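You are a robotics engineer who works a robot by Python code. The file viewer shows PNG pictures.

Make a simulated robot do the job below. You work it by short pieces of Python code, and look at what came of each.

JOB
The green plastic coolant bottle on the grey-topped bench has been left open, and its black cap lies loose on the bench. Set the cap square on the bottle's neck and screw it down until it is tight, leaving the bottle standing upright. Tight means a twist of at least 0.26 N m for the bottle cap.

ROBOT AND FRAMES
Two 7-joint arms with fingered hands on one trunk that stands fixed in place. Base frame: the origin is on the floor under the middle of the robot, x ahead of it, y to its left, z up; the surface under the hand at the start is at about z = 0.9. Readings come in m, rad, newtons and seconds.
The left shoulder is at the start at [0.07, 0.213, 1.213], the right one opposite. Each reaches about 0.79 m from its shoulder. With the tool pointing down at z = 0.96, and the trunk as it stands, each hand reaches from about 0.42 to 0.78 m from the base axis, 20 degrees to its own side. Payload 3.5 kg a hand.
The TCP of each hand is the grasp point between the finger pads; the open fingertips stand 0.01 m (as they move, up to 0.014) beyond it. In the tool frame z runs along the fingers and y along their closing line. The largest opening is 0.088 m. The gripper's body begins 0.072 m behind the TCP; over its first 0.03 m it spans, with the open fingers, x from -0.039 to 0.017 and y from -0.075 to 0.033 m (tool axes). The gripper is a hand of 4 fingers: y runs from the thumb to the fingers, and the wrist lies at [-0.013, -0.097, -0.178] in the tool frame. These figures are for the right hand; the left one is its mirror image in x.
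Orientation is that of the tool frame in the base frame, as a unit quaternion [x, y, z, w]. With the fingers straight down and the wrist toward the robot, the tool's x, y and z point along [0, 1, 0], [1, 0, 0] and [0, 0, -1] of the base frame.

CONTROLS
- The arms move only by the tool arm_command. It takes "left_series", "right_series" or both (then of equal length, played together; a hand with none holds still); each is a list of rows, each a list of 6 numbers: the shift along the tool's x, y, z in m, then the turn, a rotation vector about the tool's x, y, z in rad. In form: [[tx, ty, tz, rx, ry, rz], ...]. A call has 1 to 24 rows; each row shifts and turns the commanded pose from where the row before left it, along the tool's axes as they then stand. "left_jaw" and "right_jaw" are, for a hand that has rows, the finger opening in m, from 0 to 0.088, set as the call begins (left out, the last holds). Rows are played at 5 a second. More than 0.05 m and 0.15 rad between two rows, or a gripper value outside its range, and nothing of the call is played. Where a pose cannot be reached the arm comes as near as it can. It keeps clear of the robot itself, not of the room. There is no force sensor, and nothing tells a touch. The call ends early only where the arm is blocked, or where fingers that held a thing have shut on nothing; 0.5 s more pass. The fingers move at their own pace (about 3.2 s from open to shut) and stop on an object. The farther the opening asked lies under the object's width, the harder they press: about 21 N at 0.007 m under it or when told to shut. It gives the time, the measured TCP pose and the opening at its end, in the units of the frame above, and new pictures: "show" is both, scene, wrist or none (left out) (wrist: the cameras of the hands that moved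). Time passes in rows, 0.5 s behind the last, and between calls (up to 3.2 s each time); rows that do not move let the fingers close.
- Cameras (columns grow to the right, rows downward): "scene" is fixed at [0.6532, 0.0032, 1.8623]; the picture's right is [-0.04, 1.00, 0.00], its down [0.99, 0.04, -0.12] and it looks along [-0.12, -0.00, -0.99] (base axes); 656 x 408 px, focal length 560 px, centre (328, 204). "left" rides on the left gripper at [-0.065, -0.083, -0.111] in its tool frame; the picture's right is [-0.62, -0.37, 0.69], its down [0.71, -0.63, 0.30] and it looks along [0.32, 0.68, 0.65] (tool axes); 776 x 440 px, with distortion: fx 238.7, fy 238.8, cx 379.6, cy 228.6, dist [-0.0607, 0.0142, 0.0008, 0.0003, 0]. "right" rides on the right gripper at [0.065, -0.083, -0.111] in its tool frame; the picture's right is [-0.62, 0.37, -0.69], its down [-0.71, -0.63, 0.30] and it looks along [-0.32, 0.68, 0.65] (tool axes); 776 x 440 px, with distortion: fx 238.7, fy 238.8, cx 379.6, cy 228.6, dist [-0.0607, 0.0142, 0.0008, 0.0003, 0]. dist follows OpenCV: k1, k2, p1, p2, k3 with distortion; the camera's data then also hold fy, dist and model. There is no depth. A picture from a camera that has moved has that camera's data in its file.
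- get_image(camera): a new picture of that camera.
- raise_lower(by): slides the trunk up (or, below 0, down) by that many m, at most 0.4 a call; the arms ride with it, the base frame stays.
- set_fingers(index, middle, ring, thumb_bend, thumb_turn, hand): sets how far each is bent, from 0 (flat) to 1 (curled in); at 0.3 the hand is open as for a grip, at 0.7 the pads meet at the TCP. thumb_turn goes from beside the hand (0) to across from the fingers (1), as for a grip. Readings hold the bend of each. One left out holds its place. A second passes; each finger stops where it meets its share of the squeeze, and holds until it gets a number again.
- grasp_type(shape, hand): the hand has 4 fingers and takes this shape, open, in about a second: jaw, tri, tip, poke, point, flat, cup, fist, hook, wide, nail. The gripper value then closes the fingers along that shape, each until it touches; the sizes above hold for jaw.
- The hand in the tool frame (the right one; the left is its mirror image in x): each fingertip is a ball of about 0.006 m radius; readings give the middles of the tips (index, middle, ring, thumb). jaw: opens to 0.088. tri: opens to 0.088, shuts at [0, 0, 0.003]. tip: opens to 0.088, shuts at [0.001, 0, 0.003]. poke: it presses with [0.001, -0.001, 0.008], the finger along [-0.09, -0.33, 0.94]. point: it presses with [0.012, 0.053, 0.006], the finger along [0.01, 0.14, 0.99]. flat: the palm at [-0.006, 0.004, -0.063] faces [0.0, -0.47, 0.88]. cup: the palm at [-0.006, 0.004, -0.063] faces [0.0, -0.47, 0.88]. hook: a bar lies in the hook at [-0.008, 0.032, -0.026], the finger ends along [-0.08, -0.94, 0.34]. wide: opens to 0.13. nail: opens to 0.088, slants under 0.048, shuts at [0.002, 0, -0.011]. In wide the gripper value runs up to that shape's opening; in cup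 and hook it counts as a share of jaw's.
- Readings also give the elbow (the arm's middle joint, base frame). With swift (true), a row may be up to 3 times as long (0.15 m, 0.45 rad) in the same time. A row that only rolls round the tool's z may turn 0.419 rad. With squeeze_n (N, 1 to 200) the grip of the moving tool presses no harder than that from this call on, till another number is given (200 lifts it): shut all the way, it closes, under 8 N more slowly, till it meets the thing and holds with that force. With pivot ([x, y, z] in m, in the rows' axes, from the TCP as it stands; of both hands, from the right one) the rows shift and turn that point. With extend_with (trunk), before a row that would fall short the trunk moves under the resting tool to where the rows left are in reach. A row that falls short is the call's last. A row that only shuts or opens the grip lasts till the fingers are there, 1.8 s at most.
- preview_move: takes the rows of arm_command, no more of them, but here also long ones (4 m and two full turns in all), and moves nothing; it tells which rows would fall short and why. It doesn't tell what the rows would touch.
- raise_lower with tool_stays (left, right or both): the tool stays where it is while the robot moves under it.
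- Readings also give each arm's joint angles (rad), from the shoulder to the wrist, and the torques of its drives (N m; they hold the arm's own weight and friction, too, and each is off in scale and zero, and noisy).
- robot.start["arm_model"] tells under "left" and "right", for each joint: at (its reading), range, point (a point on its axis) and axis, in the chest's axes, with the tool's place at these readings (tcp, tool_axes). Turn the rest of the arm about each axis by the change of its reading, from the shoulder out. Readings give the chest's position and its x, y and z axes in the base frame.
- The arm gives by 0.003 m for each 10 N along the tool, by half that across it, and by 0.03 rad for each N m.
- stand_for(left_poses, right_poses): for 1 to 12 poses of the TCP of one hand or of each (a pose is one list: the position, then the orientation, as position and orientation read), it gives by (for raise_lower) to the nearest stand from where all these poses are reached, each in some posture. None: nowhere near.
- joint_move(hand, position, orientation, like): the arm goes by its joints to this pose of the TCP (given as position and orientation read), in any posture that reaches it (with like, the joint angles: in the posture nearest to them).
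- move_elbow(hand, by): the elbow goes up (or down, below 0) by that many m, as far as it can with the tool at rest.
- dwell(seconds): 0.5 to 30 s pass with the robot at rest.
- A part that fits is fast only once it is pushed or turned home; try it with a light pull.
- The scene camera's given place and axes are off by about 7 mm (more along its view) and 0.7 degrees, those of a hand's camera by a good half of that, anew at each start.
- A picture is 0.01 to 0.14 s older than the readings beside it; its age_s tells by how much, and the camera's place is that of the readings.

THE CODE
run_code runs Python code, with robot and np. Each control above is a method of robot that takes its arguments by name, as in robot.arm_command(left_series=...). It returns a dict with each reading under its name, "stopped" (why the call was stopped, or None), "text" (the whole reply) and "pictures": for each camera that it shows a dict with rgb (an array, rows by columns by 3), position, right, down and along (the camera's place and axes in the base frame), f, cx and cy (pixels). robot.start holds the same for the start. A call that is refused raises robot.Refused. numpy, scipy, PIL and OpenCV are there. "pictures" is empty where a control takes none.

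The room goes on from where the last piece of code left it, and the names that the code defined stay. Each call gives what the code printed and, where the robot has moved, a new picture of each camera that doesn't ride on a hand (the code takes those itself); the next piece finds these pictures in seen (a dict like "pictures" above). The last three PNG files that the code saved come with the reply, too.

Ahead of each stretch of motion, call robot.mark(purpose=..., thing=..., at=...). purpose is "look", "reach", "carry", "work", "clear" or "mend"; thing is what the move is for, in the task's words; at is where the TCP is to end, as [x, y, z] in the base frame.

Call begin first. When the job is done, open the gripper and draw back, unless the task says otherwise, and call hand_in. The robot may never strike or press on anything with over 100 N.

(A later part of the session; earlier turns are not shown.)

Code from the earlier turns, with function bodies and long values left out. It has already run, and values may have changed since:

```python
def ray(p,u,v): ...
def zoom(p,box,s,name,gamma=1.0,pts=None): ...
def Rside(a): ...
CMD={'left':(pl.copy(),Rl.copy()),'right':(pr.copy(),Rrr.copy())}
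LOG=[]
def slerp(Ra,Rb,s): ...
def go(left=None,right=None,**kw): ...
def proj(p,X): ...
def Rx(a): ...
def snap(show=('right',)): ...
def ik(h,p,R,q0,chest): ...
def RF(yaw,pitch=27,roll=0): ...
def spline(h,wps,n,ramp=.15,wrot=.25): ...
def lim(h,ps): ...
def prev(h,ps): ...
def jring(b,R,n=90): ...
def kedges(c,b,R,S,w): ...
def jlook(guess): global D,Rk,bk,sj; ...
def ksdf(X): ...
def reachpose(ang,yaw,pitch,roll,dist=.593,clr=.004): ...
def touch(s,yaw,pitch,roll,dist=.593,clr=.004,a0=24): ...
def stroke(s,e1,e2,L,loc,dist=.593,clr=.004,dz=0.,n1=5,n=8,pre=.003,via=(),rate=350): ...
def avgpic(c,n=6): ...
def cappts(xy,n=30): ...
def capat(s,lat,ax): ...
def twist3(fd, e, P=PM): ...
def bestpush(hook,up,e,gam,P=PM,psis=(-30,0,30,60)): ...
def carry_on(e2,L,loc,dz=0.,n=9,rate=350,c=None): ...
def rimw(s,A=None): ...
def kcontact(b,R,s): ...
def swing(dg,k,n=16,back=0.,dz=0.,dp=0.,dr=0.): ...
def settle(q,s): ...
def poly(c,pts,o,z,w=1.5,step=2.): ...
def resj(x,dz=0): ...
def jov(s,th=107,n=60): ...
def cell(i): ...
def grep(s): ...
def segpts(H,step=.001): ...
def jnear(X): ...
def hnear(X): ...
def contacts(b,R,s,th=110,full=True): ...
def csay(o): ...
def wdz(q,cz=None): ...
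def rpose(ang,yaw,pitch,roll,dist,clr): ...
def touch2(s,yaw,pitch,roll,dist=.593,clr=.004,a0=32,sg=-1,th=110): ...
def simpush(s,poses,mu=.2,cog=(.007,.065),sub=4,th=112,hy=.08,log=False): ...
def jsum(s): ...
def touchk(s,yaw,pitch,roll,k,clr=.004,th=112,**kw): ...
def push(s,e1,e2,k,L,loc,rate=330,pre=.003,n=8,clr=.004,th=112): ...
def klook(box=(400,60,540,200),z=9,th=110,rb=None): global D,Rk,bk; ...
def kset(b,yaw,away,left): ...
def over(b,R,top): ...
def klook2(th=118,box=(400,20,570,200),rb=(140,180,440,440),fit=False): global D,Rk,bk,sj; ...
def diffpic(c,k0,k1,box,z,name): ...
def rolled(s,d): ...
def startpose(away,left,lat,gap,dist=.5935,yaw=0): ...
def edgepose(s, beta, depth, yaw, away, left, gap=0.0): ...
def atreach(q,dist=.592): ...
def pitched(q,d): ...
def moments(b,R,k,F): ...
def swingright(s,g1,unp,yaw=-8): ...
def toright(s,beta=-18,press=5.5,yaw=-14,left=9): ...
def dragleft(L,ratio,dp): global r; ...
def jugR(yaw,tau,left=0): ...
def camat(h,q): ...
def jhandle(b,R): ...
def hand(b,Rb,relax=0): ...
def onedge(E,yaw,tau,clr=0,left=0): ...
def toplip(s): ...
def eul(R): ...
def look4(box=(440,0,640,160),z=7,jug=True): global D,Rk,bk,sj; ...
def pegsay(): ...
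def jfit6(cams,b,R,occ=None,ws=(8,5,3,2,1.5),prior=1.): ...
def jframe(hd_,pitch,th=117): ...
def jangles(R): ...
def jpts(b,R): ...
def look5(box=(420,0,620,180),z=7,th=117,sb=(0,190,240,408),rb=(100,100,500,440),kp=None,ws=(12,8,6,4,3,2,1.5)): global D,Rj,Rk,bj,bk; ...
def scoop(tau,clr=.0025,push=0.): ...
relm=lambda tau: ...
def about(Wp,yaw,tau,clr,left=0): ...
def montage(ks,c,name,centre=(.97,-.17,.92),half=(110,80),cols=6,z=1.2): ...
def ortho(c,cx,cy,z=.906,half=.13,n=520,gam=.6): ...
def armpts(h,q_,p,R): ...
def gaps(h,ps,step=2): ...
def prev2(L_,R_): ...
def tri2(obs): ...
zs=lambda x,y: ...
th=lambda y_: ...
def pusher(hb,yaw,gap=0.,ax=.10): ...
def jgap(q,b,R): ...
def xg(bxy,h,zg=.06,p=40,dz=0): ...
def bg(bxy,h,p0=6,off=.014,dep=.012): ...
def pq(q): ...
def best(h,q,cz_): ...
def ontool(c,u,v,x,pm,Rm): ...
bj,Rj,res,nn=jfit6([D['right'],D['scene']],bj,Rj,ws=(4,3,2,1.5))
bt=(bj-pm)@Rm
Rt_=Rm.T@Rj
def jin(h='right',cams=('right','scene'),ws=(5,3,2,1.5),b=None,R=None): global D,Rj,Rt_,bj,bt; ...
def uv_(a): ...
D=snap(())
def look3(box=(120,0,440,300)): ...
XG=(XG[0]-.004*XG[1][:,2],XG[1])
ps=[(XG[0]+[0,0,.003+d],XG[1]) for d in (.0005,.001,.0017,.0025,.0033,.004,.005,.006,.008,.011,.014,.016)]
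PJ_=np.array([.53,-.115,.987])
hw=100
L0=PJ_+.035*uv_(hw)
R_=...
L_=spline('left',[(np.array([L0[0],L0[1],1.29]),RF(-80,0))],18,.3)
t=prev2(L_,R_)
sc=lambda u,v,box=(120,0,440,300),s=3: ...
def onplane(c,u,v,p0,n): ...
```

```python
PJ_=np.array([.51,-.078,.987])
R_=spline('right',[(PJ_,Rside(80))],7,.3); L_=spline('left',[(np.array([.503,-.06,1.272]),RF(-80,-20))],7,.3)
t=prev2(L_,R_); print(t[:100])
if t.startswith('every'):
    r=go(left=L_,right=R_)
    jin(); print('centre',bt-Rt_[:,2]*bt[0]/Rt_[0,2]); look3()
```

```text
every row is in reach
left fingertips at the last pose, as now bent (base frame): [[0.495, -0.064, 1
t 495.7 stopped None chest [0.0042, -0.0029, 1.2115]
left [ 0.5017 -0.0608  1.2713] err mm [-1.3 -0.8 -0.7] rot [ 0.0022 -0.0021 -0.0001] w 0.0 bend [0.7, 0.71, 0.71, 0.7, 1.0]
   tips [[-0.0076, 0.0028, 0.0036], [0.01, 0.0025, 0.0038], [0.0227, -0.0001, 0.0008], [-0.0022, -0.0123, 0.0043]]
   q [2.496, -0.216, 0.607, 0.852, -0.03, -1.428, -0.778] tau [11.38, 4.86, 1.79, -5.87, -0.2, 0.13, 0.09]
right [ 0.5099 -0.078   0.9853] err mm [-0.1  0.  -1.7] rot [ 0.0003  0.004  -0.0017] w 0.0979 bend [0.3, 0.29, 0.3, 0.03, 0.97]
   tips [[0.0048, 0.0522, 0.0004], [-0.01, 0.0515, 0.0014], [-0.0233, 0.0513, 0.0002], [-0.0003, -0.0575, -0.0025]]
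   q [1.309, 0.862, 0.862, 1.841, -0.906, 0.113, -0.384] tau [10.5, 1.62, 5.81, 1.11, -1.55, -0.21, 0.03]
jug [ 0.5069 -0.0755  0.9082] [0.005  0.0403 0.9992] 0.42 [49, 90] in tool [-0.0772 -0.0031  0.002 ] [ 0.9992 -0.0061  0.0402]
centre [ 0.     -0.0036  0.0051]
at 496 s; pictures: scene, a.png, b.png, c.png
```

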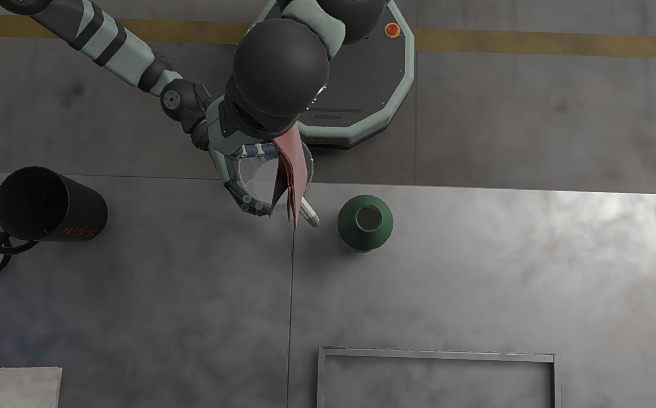

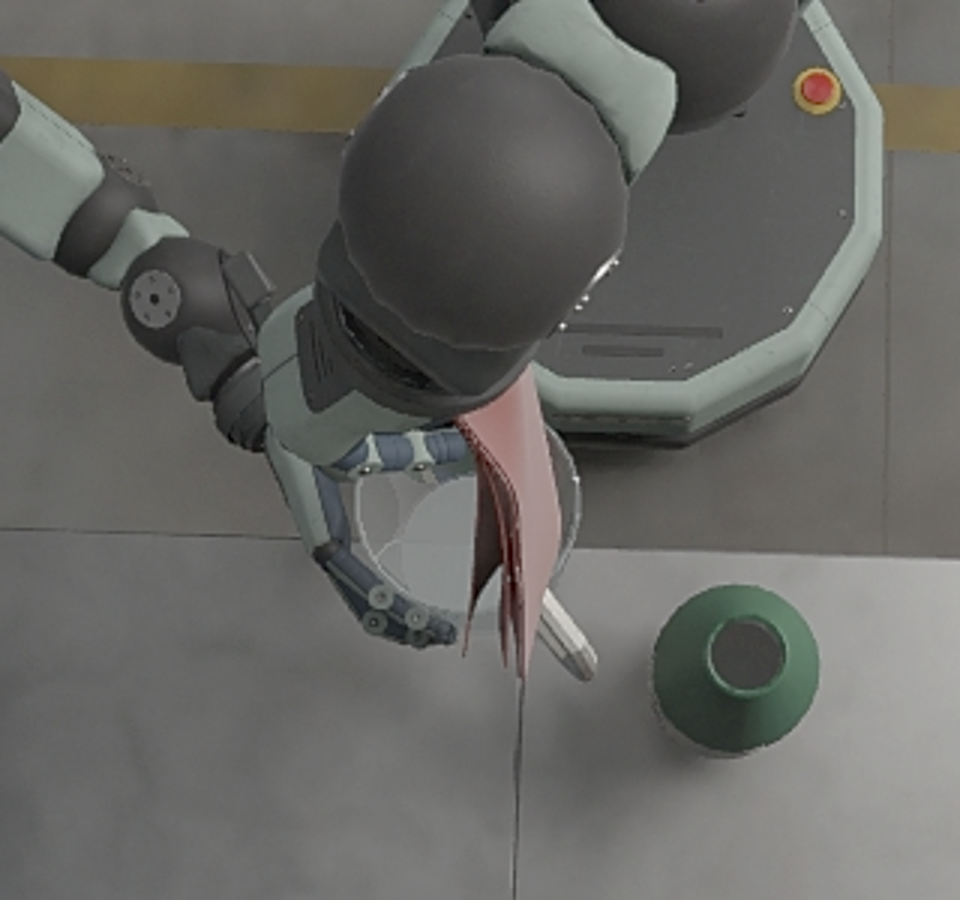

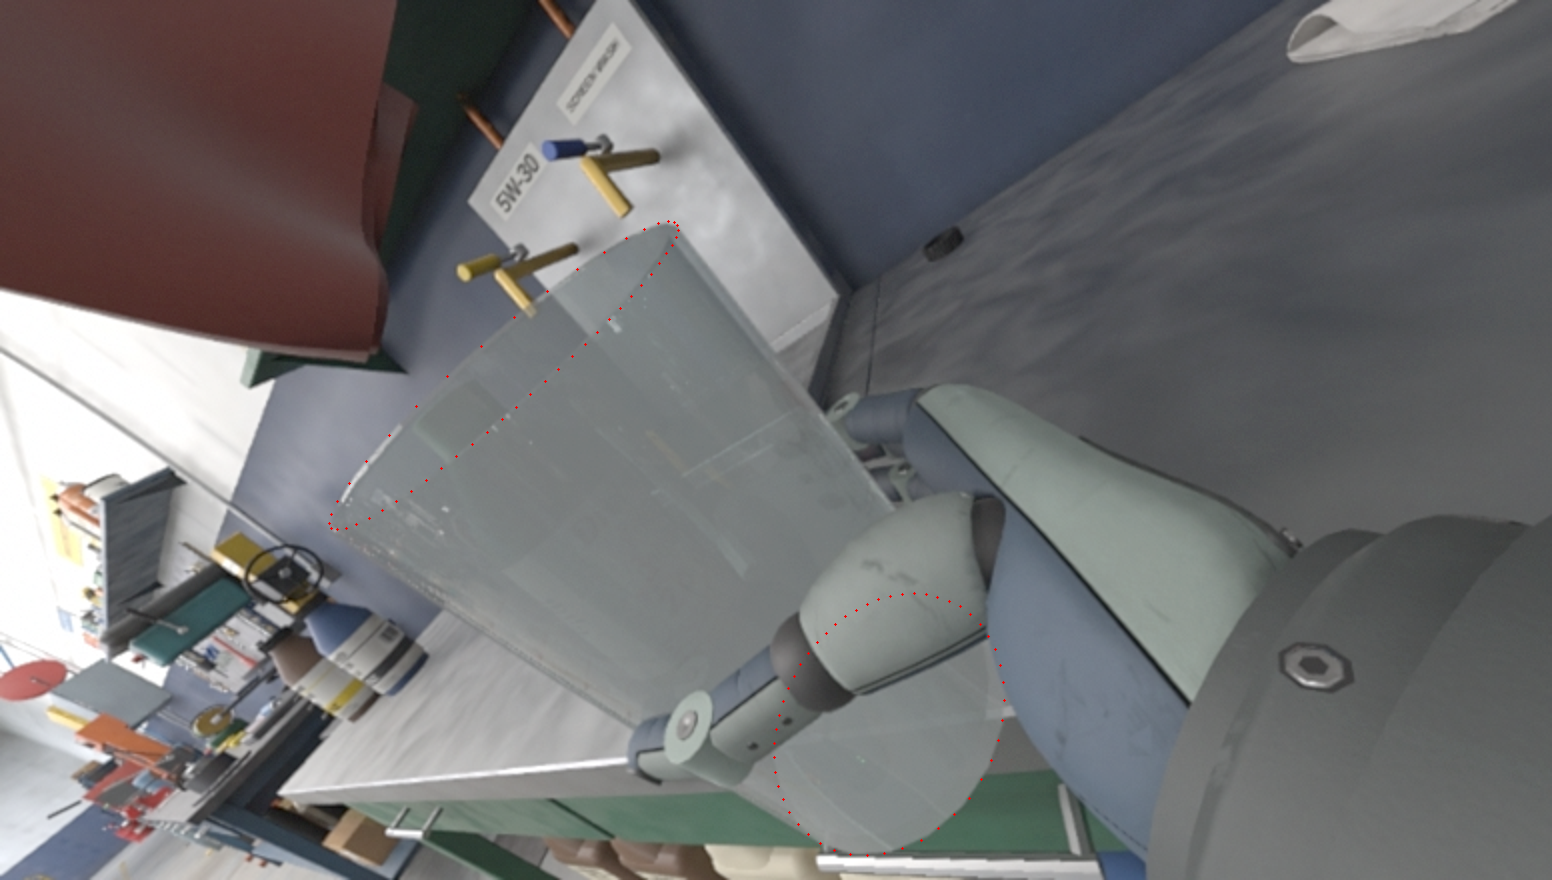

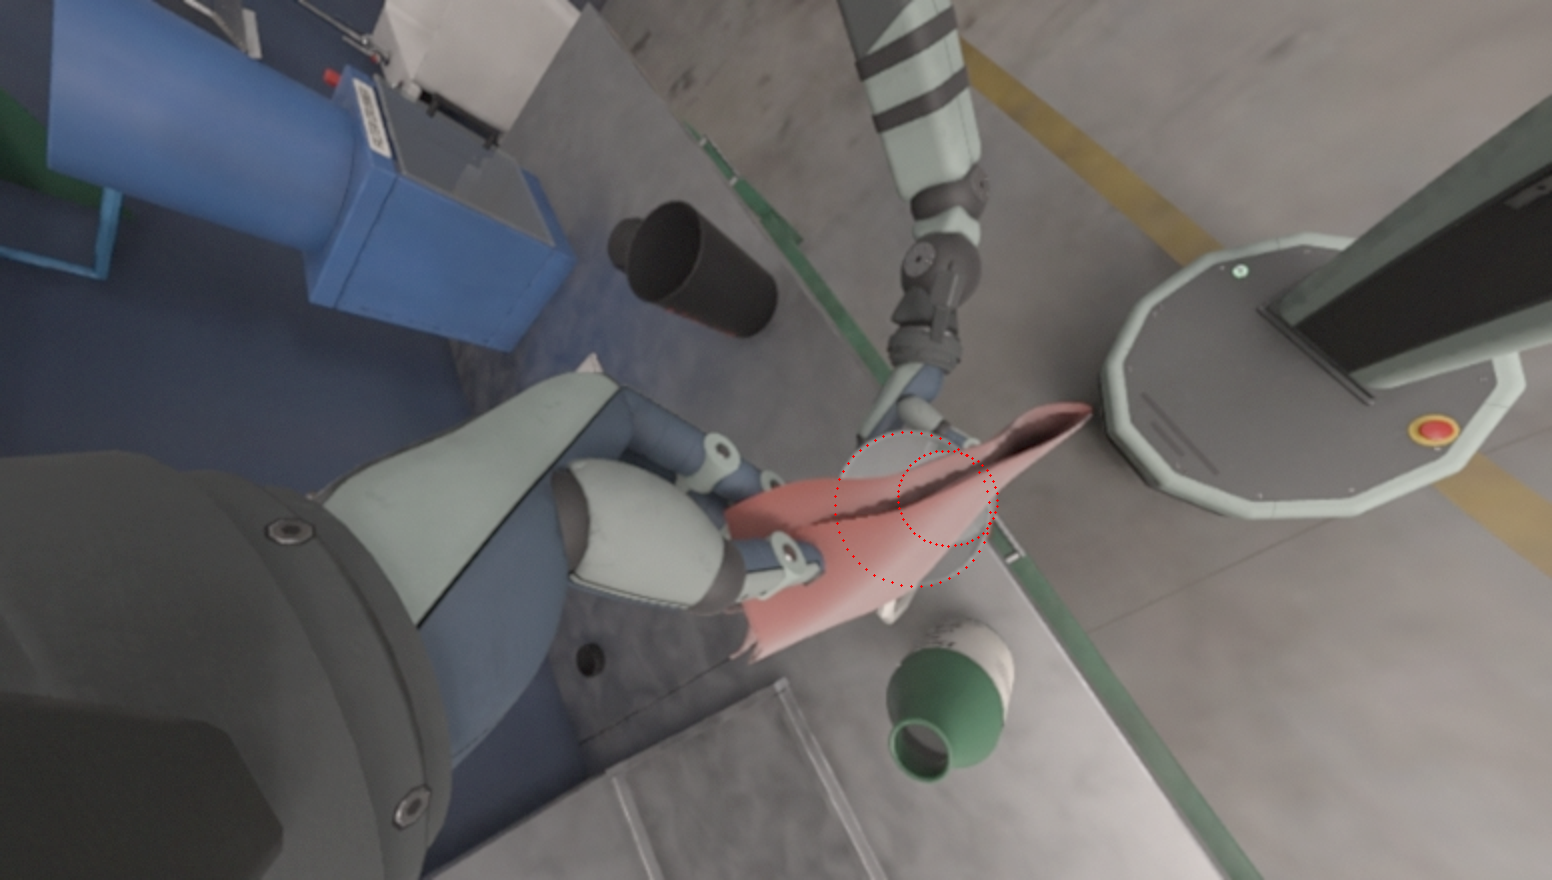

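```python
o,w=ray(D['right'],372/2,360/2)
for t_ in (.14,.16,.18,.2): q=o+w/np.linalg.norm(w)*t_; print(q,proj(D['left'],q[None])*2,(proj(D['scene'],q[None])-[120,0])*3)
print('mouth',bj+.16*Rj[:,2])
SHOW=['left']
L_=spline('left',[(np.array([.504,-.06,1.235]),RF(-80,-20)),(np.array([.504,-.052,1.185]),RF(-80,-20))],10,.25)
t=prev('left',L_); print(t)
if t.startswith('every'):
    r=go(left=L_); D=snap(()); look3()
```

```text
[ 0.4871 -0.0572  1.0908] [[934.149  507.8496]] [[491.4702 452.1044]]
[ 0.4978 -0.0411  1.096 ] [[932.8652 538.8648]] [[524.0759 473.4751]]
[ 0.5085 -0.0251  1.1012] [[931.4474 570.9957]] [[557.2159 495.196 ]]
[ 0.5192 -0.009   1.1064] [[929.888  604.2535]] [[590.9034 517.2758]]
mouth [ 0.5077 -0.069   1.068 ]
every row is in reach

t 498.6 stopped None chest [0.0042, -0.0029, 1.2115]
left [ 0.5035 -0.0526  1.1839] err mm [-0.5 -0.6 -1.1] rot [ 0.0022 -0.0021 -0.0001] w 0.0 bend [0.7, 0.71, 0.71, 0.7, 1.0]
   tips [[-0.0076, 0.0028, 0.0036], [0.01, 0.0025, 0.0038], [0.0227, -0.0001, 0.0008], [-0.0022, -0.0123, 0.0043]]
   q [2.498, -0.183, 0.553, 1.169, -0.061, -1.129, -0.808] tau [12.17, 4.99, 1.8, -5.77, -0.31, 0.13, 0.08]
at 499 s; pictures: scene, a.png, b.png, c.png
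```

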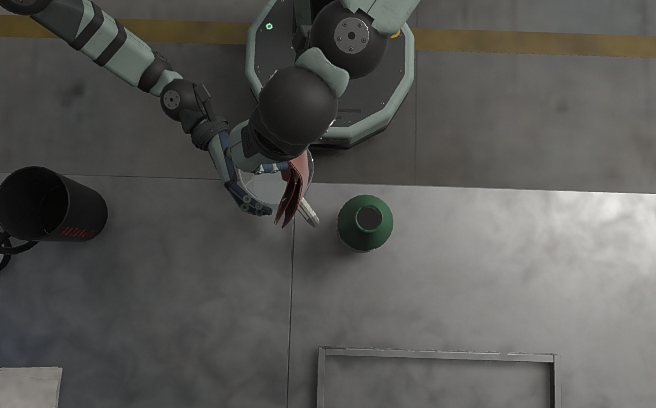

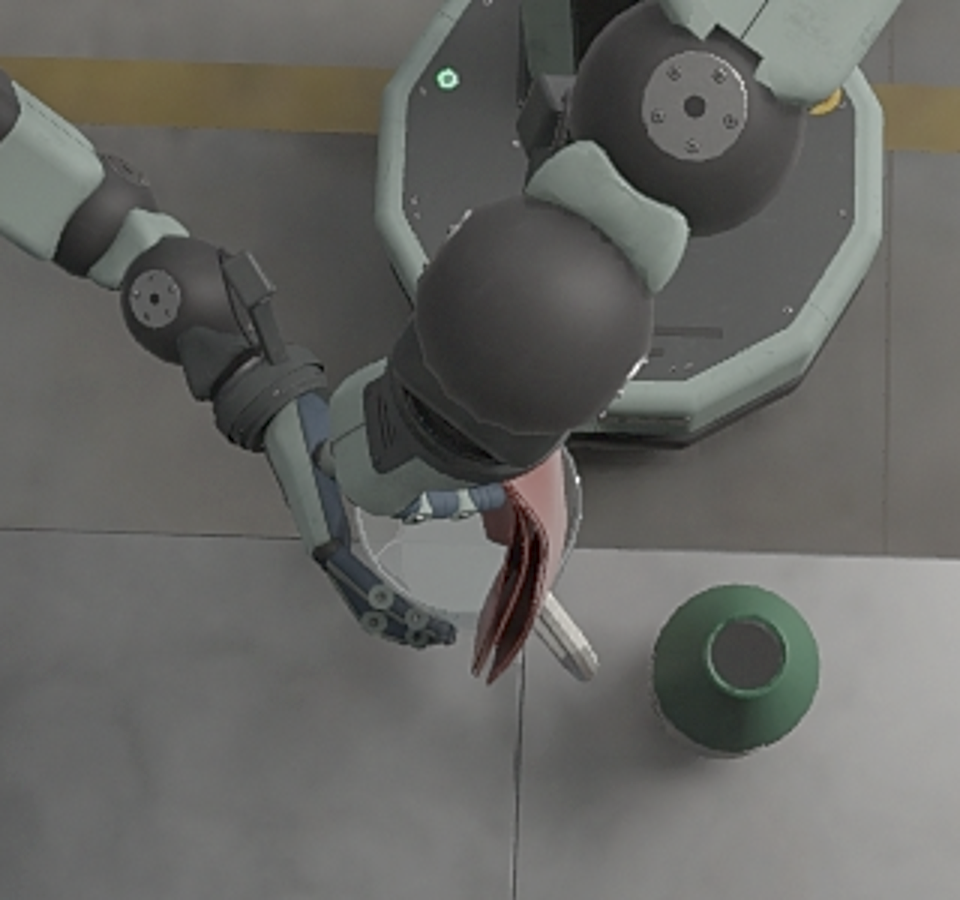

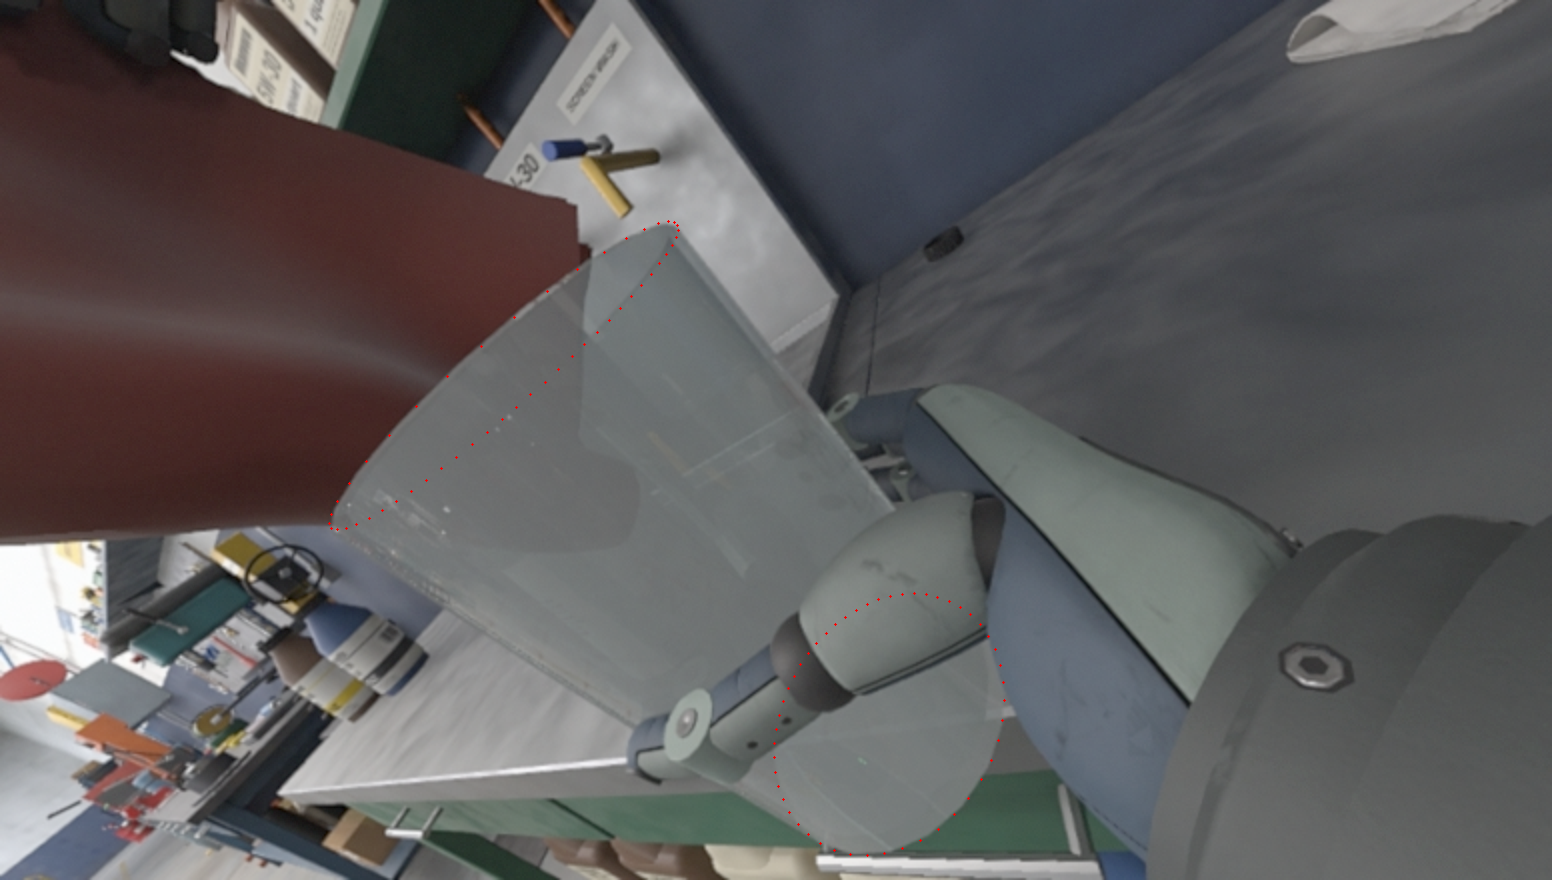

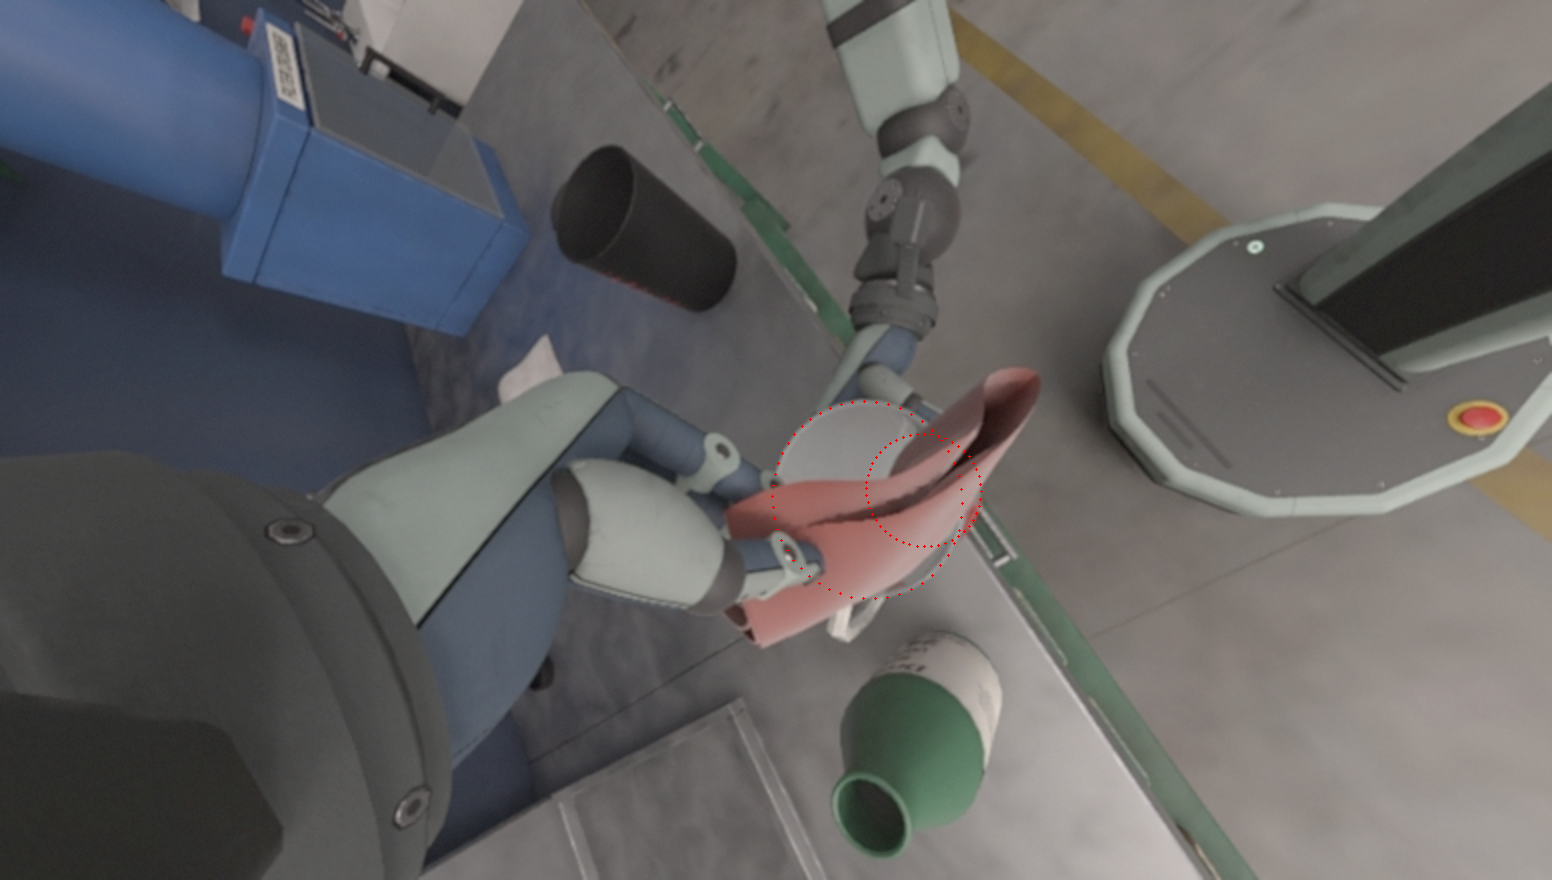

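```python
L_=spline('left',[(np.array([.501,-.036,1.155]),RF(-80,-14))],6,.25)
t=prev('left',L_); print(t)
if t.startswith('every'):
    r=go(left=L_); D=snap(()); look3()
```

```text
every row is in reach

t 501.1 stopped None chest [0.0042, -0.0027, 1.2115]
left [ 0.5    -0.0358  1.1545] err mm [-1.   0.2 -0.5] rot [0.0049 0.0051 0.0016] w 0.0 bend [0.7, 0.71, 0.71, 0.7, 1.0]
   tips [[-0.0076, 0.0028, 0.0036], [0.01, 0.0025, 0.0038], [0.0227, -0.0001, 0.0008], [-0.0022, -0.0123, 0.0043]]
   q [2.505, -0.08, 0.543, 1.365, -0.105, -0.937, -0.845] tau [11.33, 3.55, 2.14, -5.94, -0.44, 0.1, 0.08]
at 501 s; pictures: scene, a.png, b.png, c.png
```

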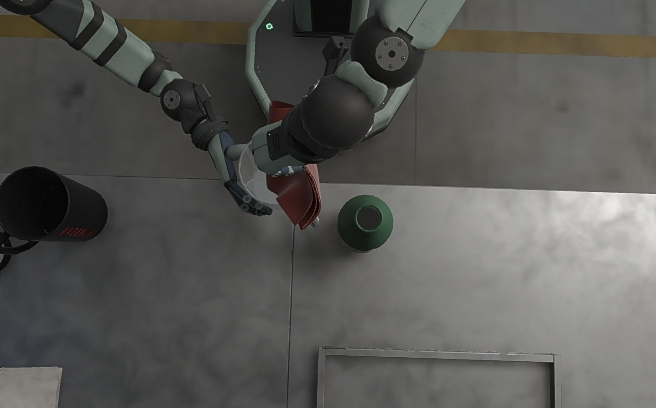

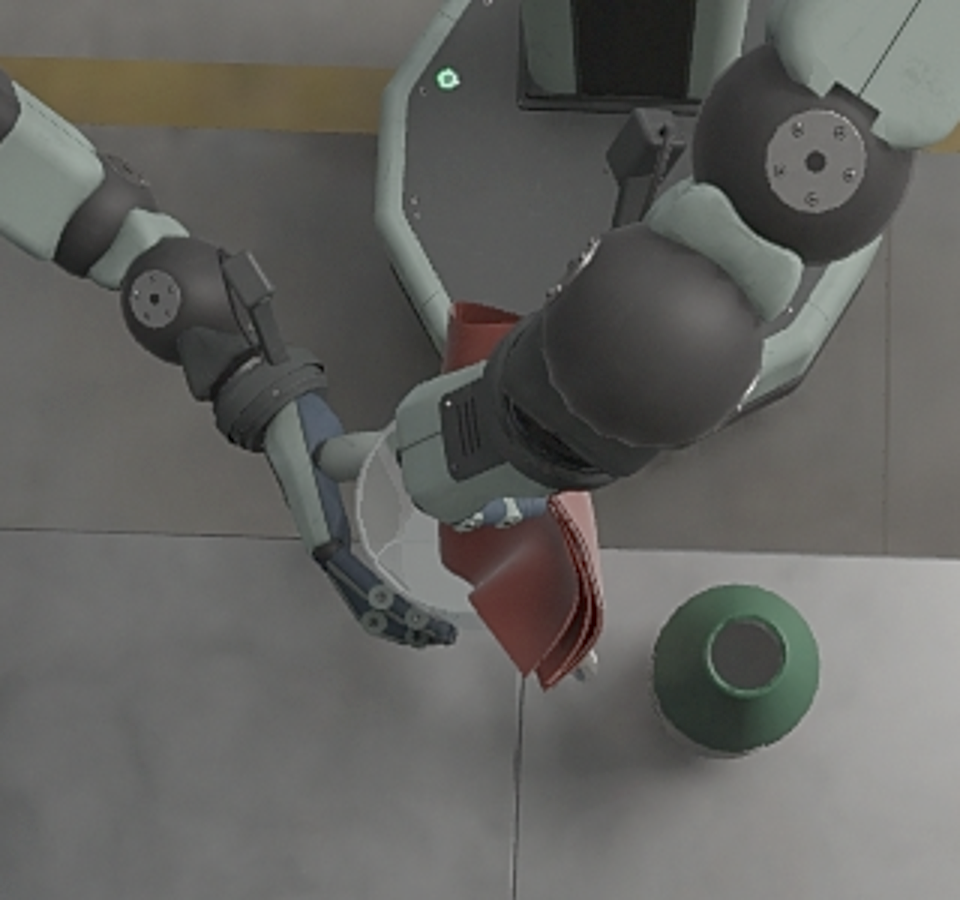

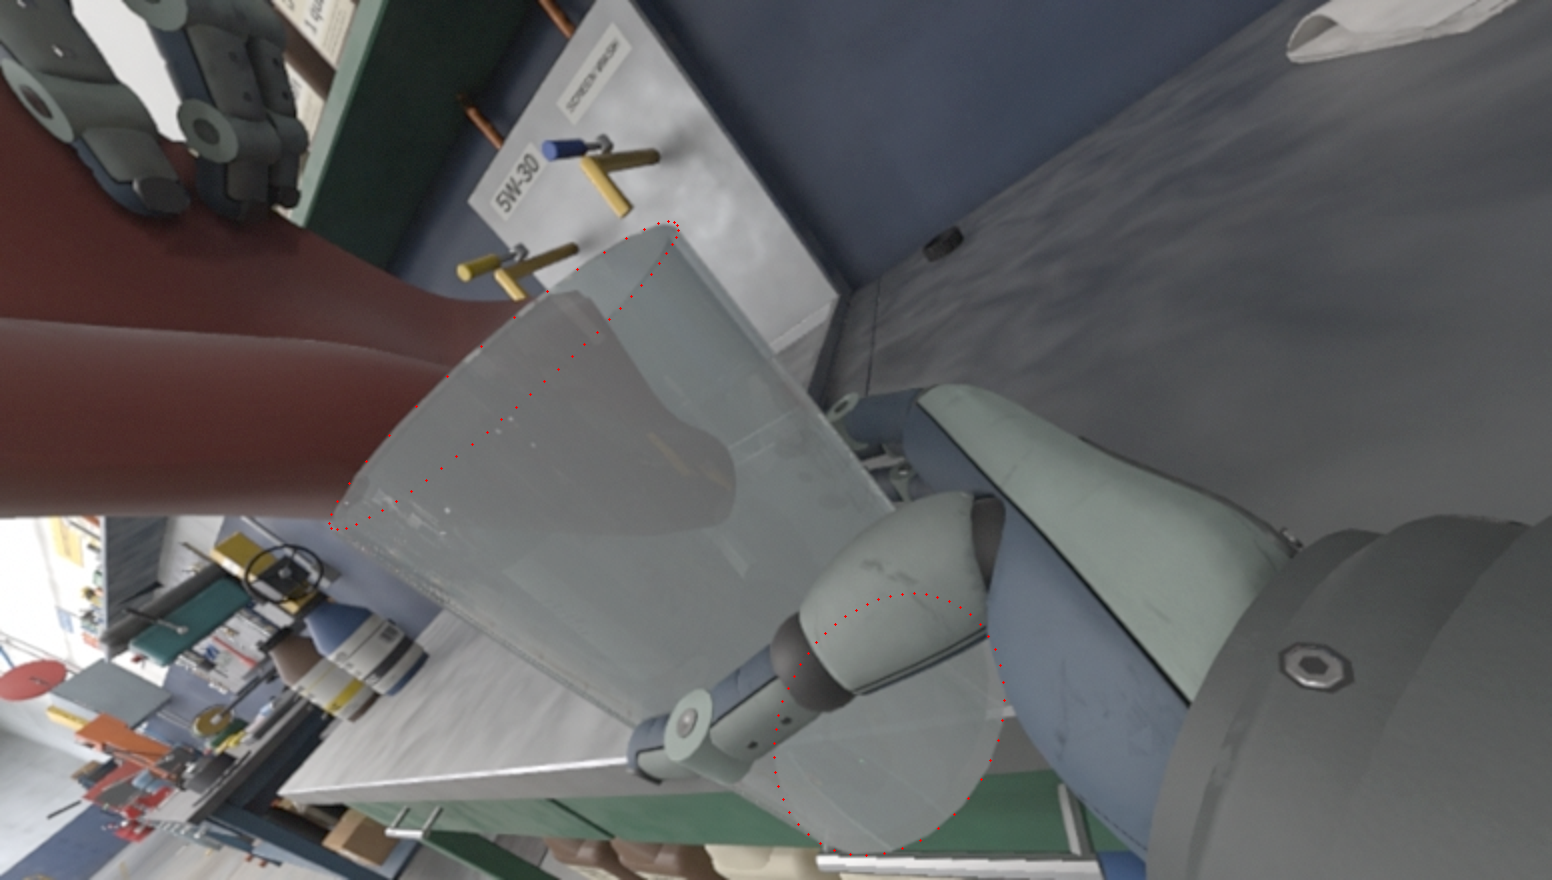

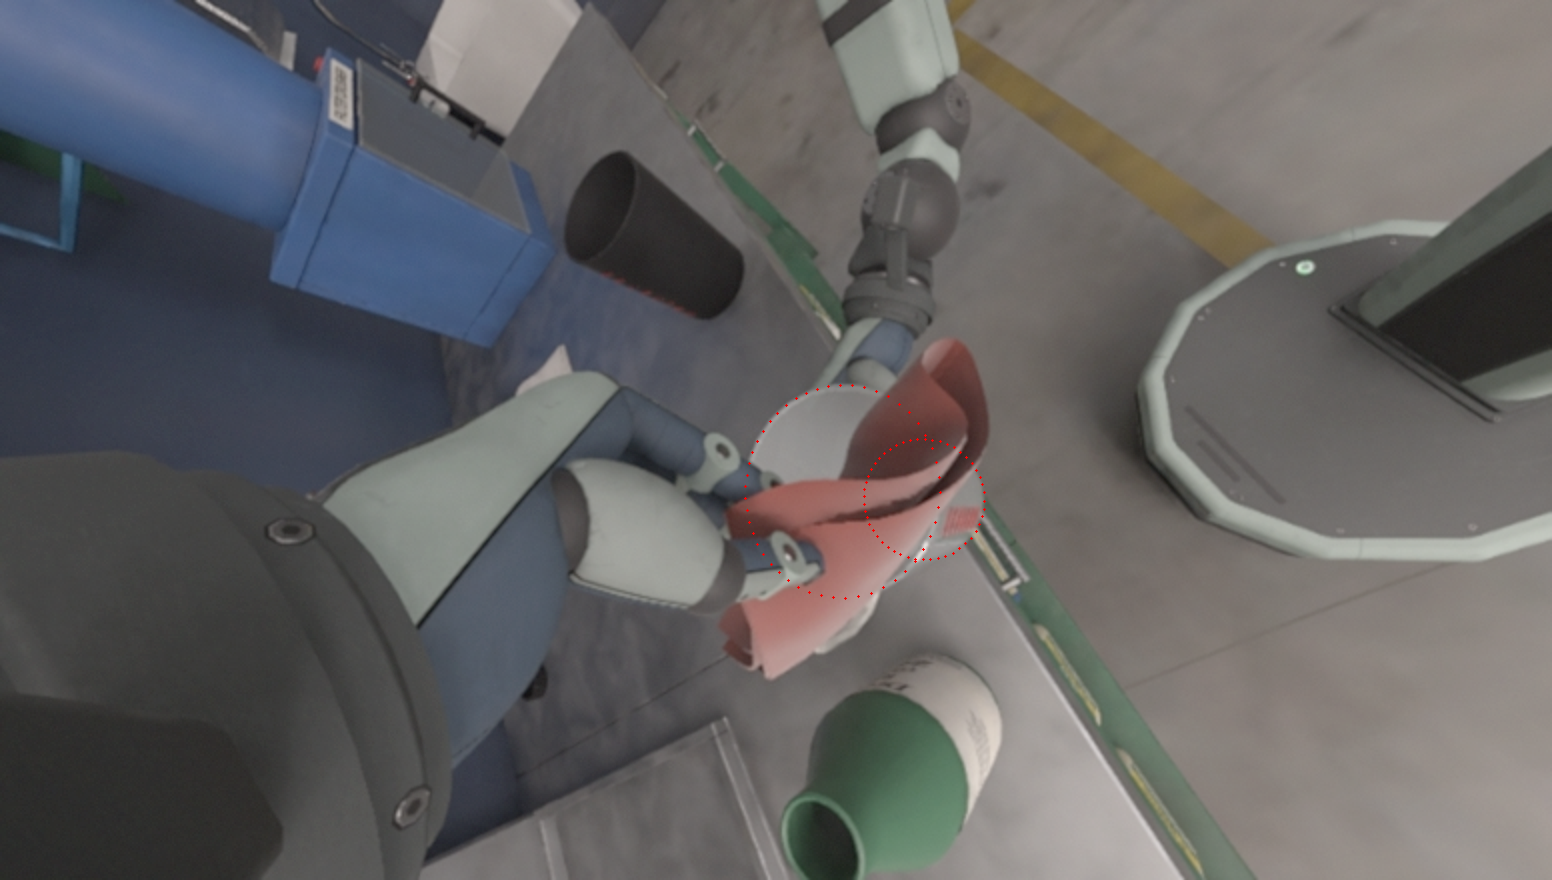

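```python
def ikpath(h,qa,n=10,q_=None,frm=None,cz_=None):
    q_=np.array(LOG[-1][h+'_joint angles']) if q_ is None else q_; a=CMD[h] if frm is None else frm; ch=np.array(LOG[-1]['chest position']); em=0
    if cz_: ch[2]=cz_
    for s in np.linspace(0,1,n+1)[1:]:
        q_,e=ik(h,a[0]+s*(qa[0]-a[0]),slerp(a[1],qa[1],s),q_,ch); em=max(em,e)
    return q_,em
for pos in ([.43,.0,1.24],[.42,.05,1.24],[.42,.10,1.24]):
    for yw in (-80,-110):
        for pt in (-55,-75):
            qa=(np.array(pos),RF(yw,pt)); print(pos,yw,pt,*ikpath('left',qa),prev('left',[qa])[:110].strip())
for pos in ([.42,.06,.98],[.42,.12,.98]):
    for a in (50,80): print(pos,a,*ikpath('right',(np.array(pos),Rside(a))),prev('right',[(np.array(pos),Rside(a))])[:110].strip())
```

```text
[0.43, 0.0, 1.24] -80 -55 [ 2.59 -0.4   0.32  1.   -0.75 -1.71 -0.17] 0.0001 left hand would fall short: row 1 (row 1: the arm would meet the robot's body; short by 0.053 m and 0.314 rad;
[0.43, 0.0, 1.24] -80 -75 [ 2.43 -0.4   0.42  0.85 -0.91 -2.01  0.1 ] 0.19 left hand would fall short: row 1 (row 1: the arm would meet the robot's body; short by 0.08 m and 0.733 rad;
[0.43, 0.0, 1.24] -110 -55 [ 2.87 -0.4   0.64  1.35  0.58 -1.36 -1.77] 0.0686 left hand would fall short: row 1 (row 1: the arm would meet the robot's body; short by 0.052 m and 0.401 rad;
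[0.43, 0.0, 1.24] -110 -75 [ 2.74 -0.4   1.03  1.32  1.47 -0.9  -2.28] 0.2741 left hand would fall short: row 1 (row 1: the arm would meet the robot's body; short by 0.08 m and 0.82 rad; n
[0.42, 0.05, 1.24] -80 -55 [ 2.82 -0.4   0.26  1.33 -0.36 -1.54 -0.68] 0.0003 left hand would fall short: row 1 (row 1: the arm would meet the robot's body; short by 0.036 m and 0.175 rad;
[0.42, 0.05, 1.24] -80 -75 [ 2.5  -0.4   0.3   1.01 -1.05 -2.01  0.15] 0.031 left hand would fall short: row 1 (row 1: the arm would meet the robot's body; short by 0.091 m and 0.663 rad;
[0.42, 0.05, 1.24] -110 -55 [ 2.97 -0.37  0.54  1.53  0.39 -1.33 -1.7 ] 0 left hand would fall short: row 1 (row 1: the arm would meet the robot's body; short by 0.005 m and 0.035 rad;
[0.42, 0.05, 1.24] -110 -75 [ 2.78 -0.4   0.92  1.42  1.47 -0.98 -2.33] 0.1235 left hand would fall short: row 1 (row 1: the arm would meet the robot's body; short by 0.091 m and 0.733 rad;
[0.42, 0.1, 1.24] -80 -55 [ 2.89 -0.37  0.23  1.49 -0.07 -1.46 -1.02] 0 left hand would fall short: row 1 (row 1: the arm would meet the robot's body; short by 0.015 m and 0.052 rad;
[0.42, 0.1, 1.24] -80 -75 [ 2.56 -0.4   0.11  1.14 -1.28 -1.91  0.2 ] 0.0497 left hand would fall short: row 1 (row 1: the arm would meet the robot's body; short by 0.1 m and 0.576 rad; n
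[0.42, 0.1, 1.24] -110 -55 [ 2.97 -0.25  0.56  1.64  0.64 -1.24 -1.93] 0 every row is in reach
[0.42, 0.1, 1.24] -110 -75 [ 2.81 -0.4   0.77  1.51  1.4  -1.03 -2.35] 0 left hand would fall short: row 1 (row 1: the arm would meet the robot's body; short by 0.075 m and 0.489 rad;
[0.42, 0.06, 0.98] 50 [ 0.39  0.21  1.5   1.96 -1.47  0.39 -1.67] 0 every row is in reach
[0.42, 0.06, 0.98] 80 [ 1.06  0.52  0.94  2.02 -1.14  0.44 -0.87] 0 every row is in reach
[0.42, 0.12, 0.98] 50 [ 0.39  0.01  1.5   1.75 -1.47  0.4  -1.67] 0 every row is in reach
[0.42, 0.12, 0.98] 80 [ 1.03  0.33  1.    1.9  -1.14  0.55 -0.88] 0 every row is in reach
at 501 s; pictures: scene
```

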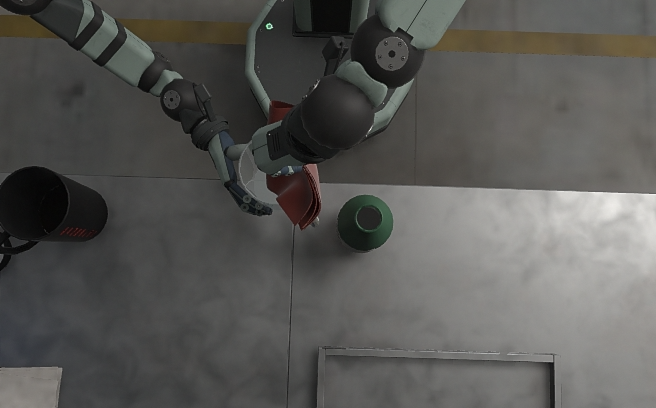

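```python
L_=spline('left',[(np.array([.503,-.055,1.22]),RF(-80,-8)),(np.array([.50,-.062,1.275]),RF(-68,15)),(np.array([.478,-.052,1.265]),RF(-28,90))],24,.15,.12)
t=prev('left',L_); print(lim('left',L_),t)
if t.startswith('every') and lim('left',L_)[1]<.15:
    r=go(left=L_); jin(); look3()
```

```text
(np.float64(0.019), np.float64(0.145)) every row is in reach

t 506.5 stopped None chest [0.0032, -0.0005, 1.2112]
left [ 0.4787 -0.0527  1.2634] err mm [ 0.7 -0.7 -1.6] rot [ 0.0005  0.0019 -0.0022] w 0.0 bend [0.69, 0.71, 0.71, 0.7, 1.0]
   tips [[-0.0076, 0.0028, 0.0036], [0.01, 0.0025, 0.0038], [0.0227, -0.0001, 0.0008], [-0.0014, -0.01, 0.0039]]
   q [1.279, 0.332, 1.403, 2.185, -1.443, 0.531, -2.93] tau [11.13, -0.18, 5.83, 1.01, -0.26, -0.64, 0.15]
jug [ 0.5039 -0.0795  0.9155] [0.0187 0.0717 0.9973] 0.41 [42, 47] in tool [-0.07   -0.0055 -0.0027] [0.9973 0.0037 0.0737]
at 507 s; pictures: scene, a.png, b.png, c.png
```

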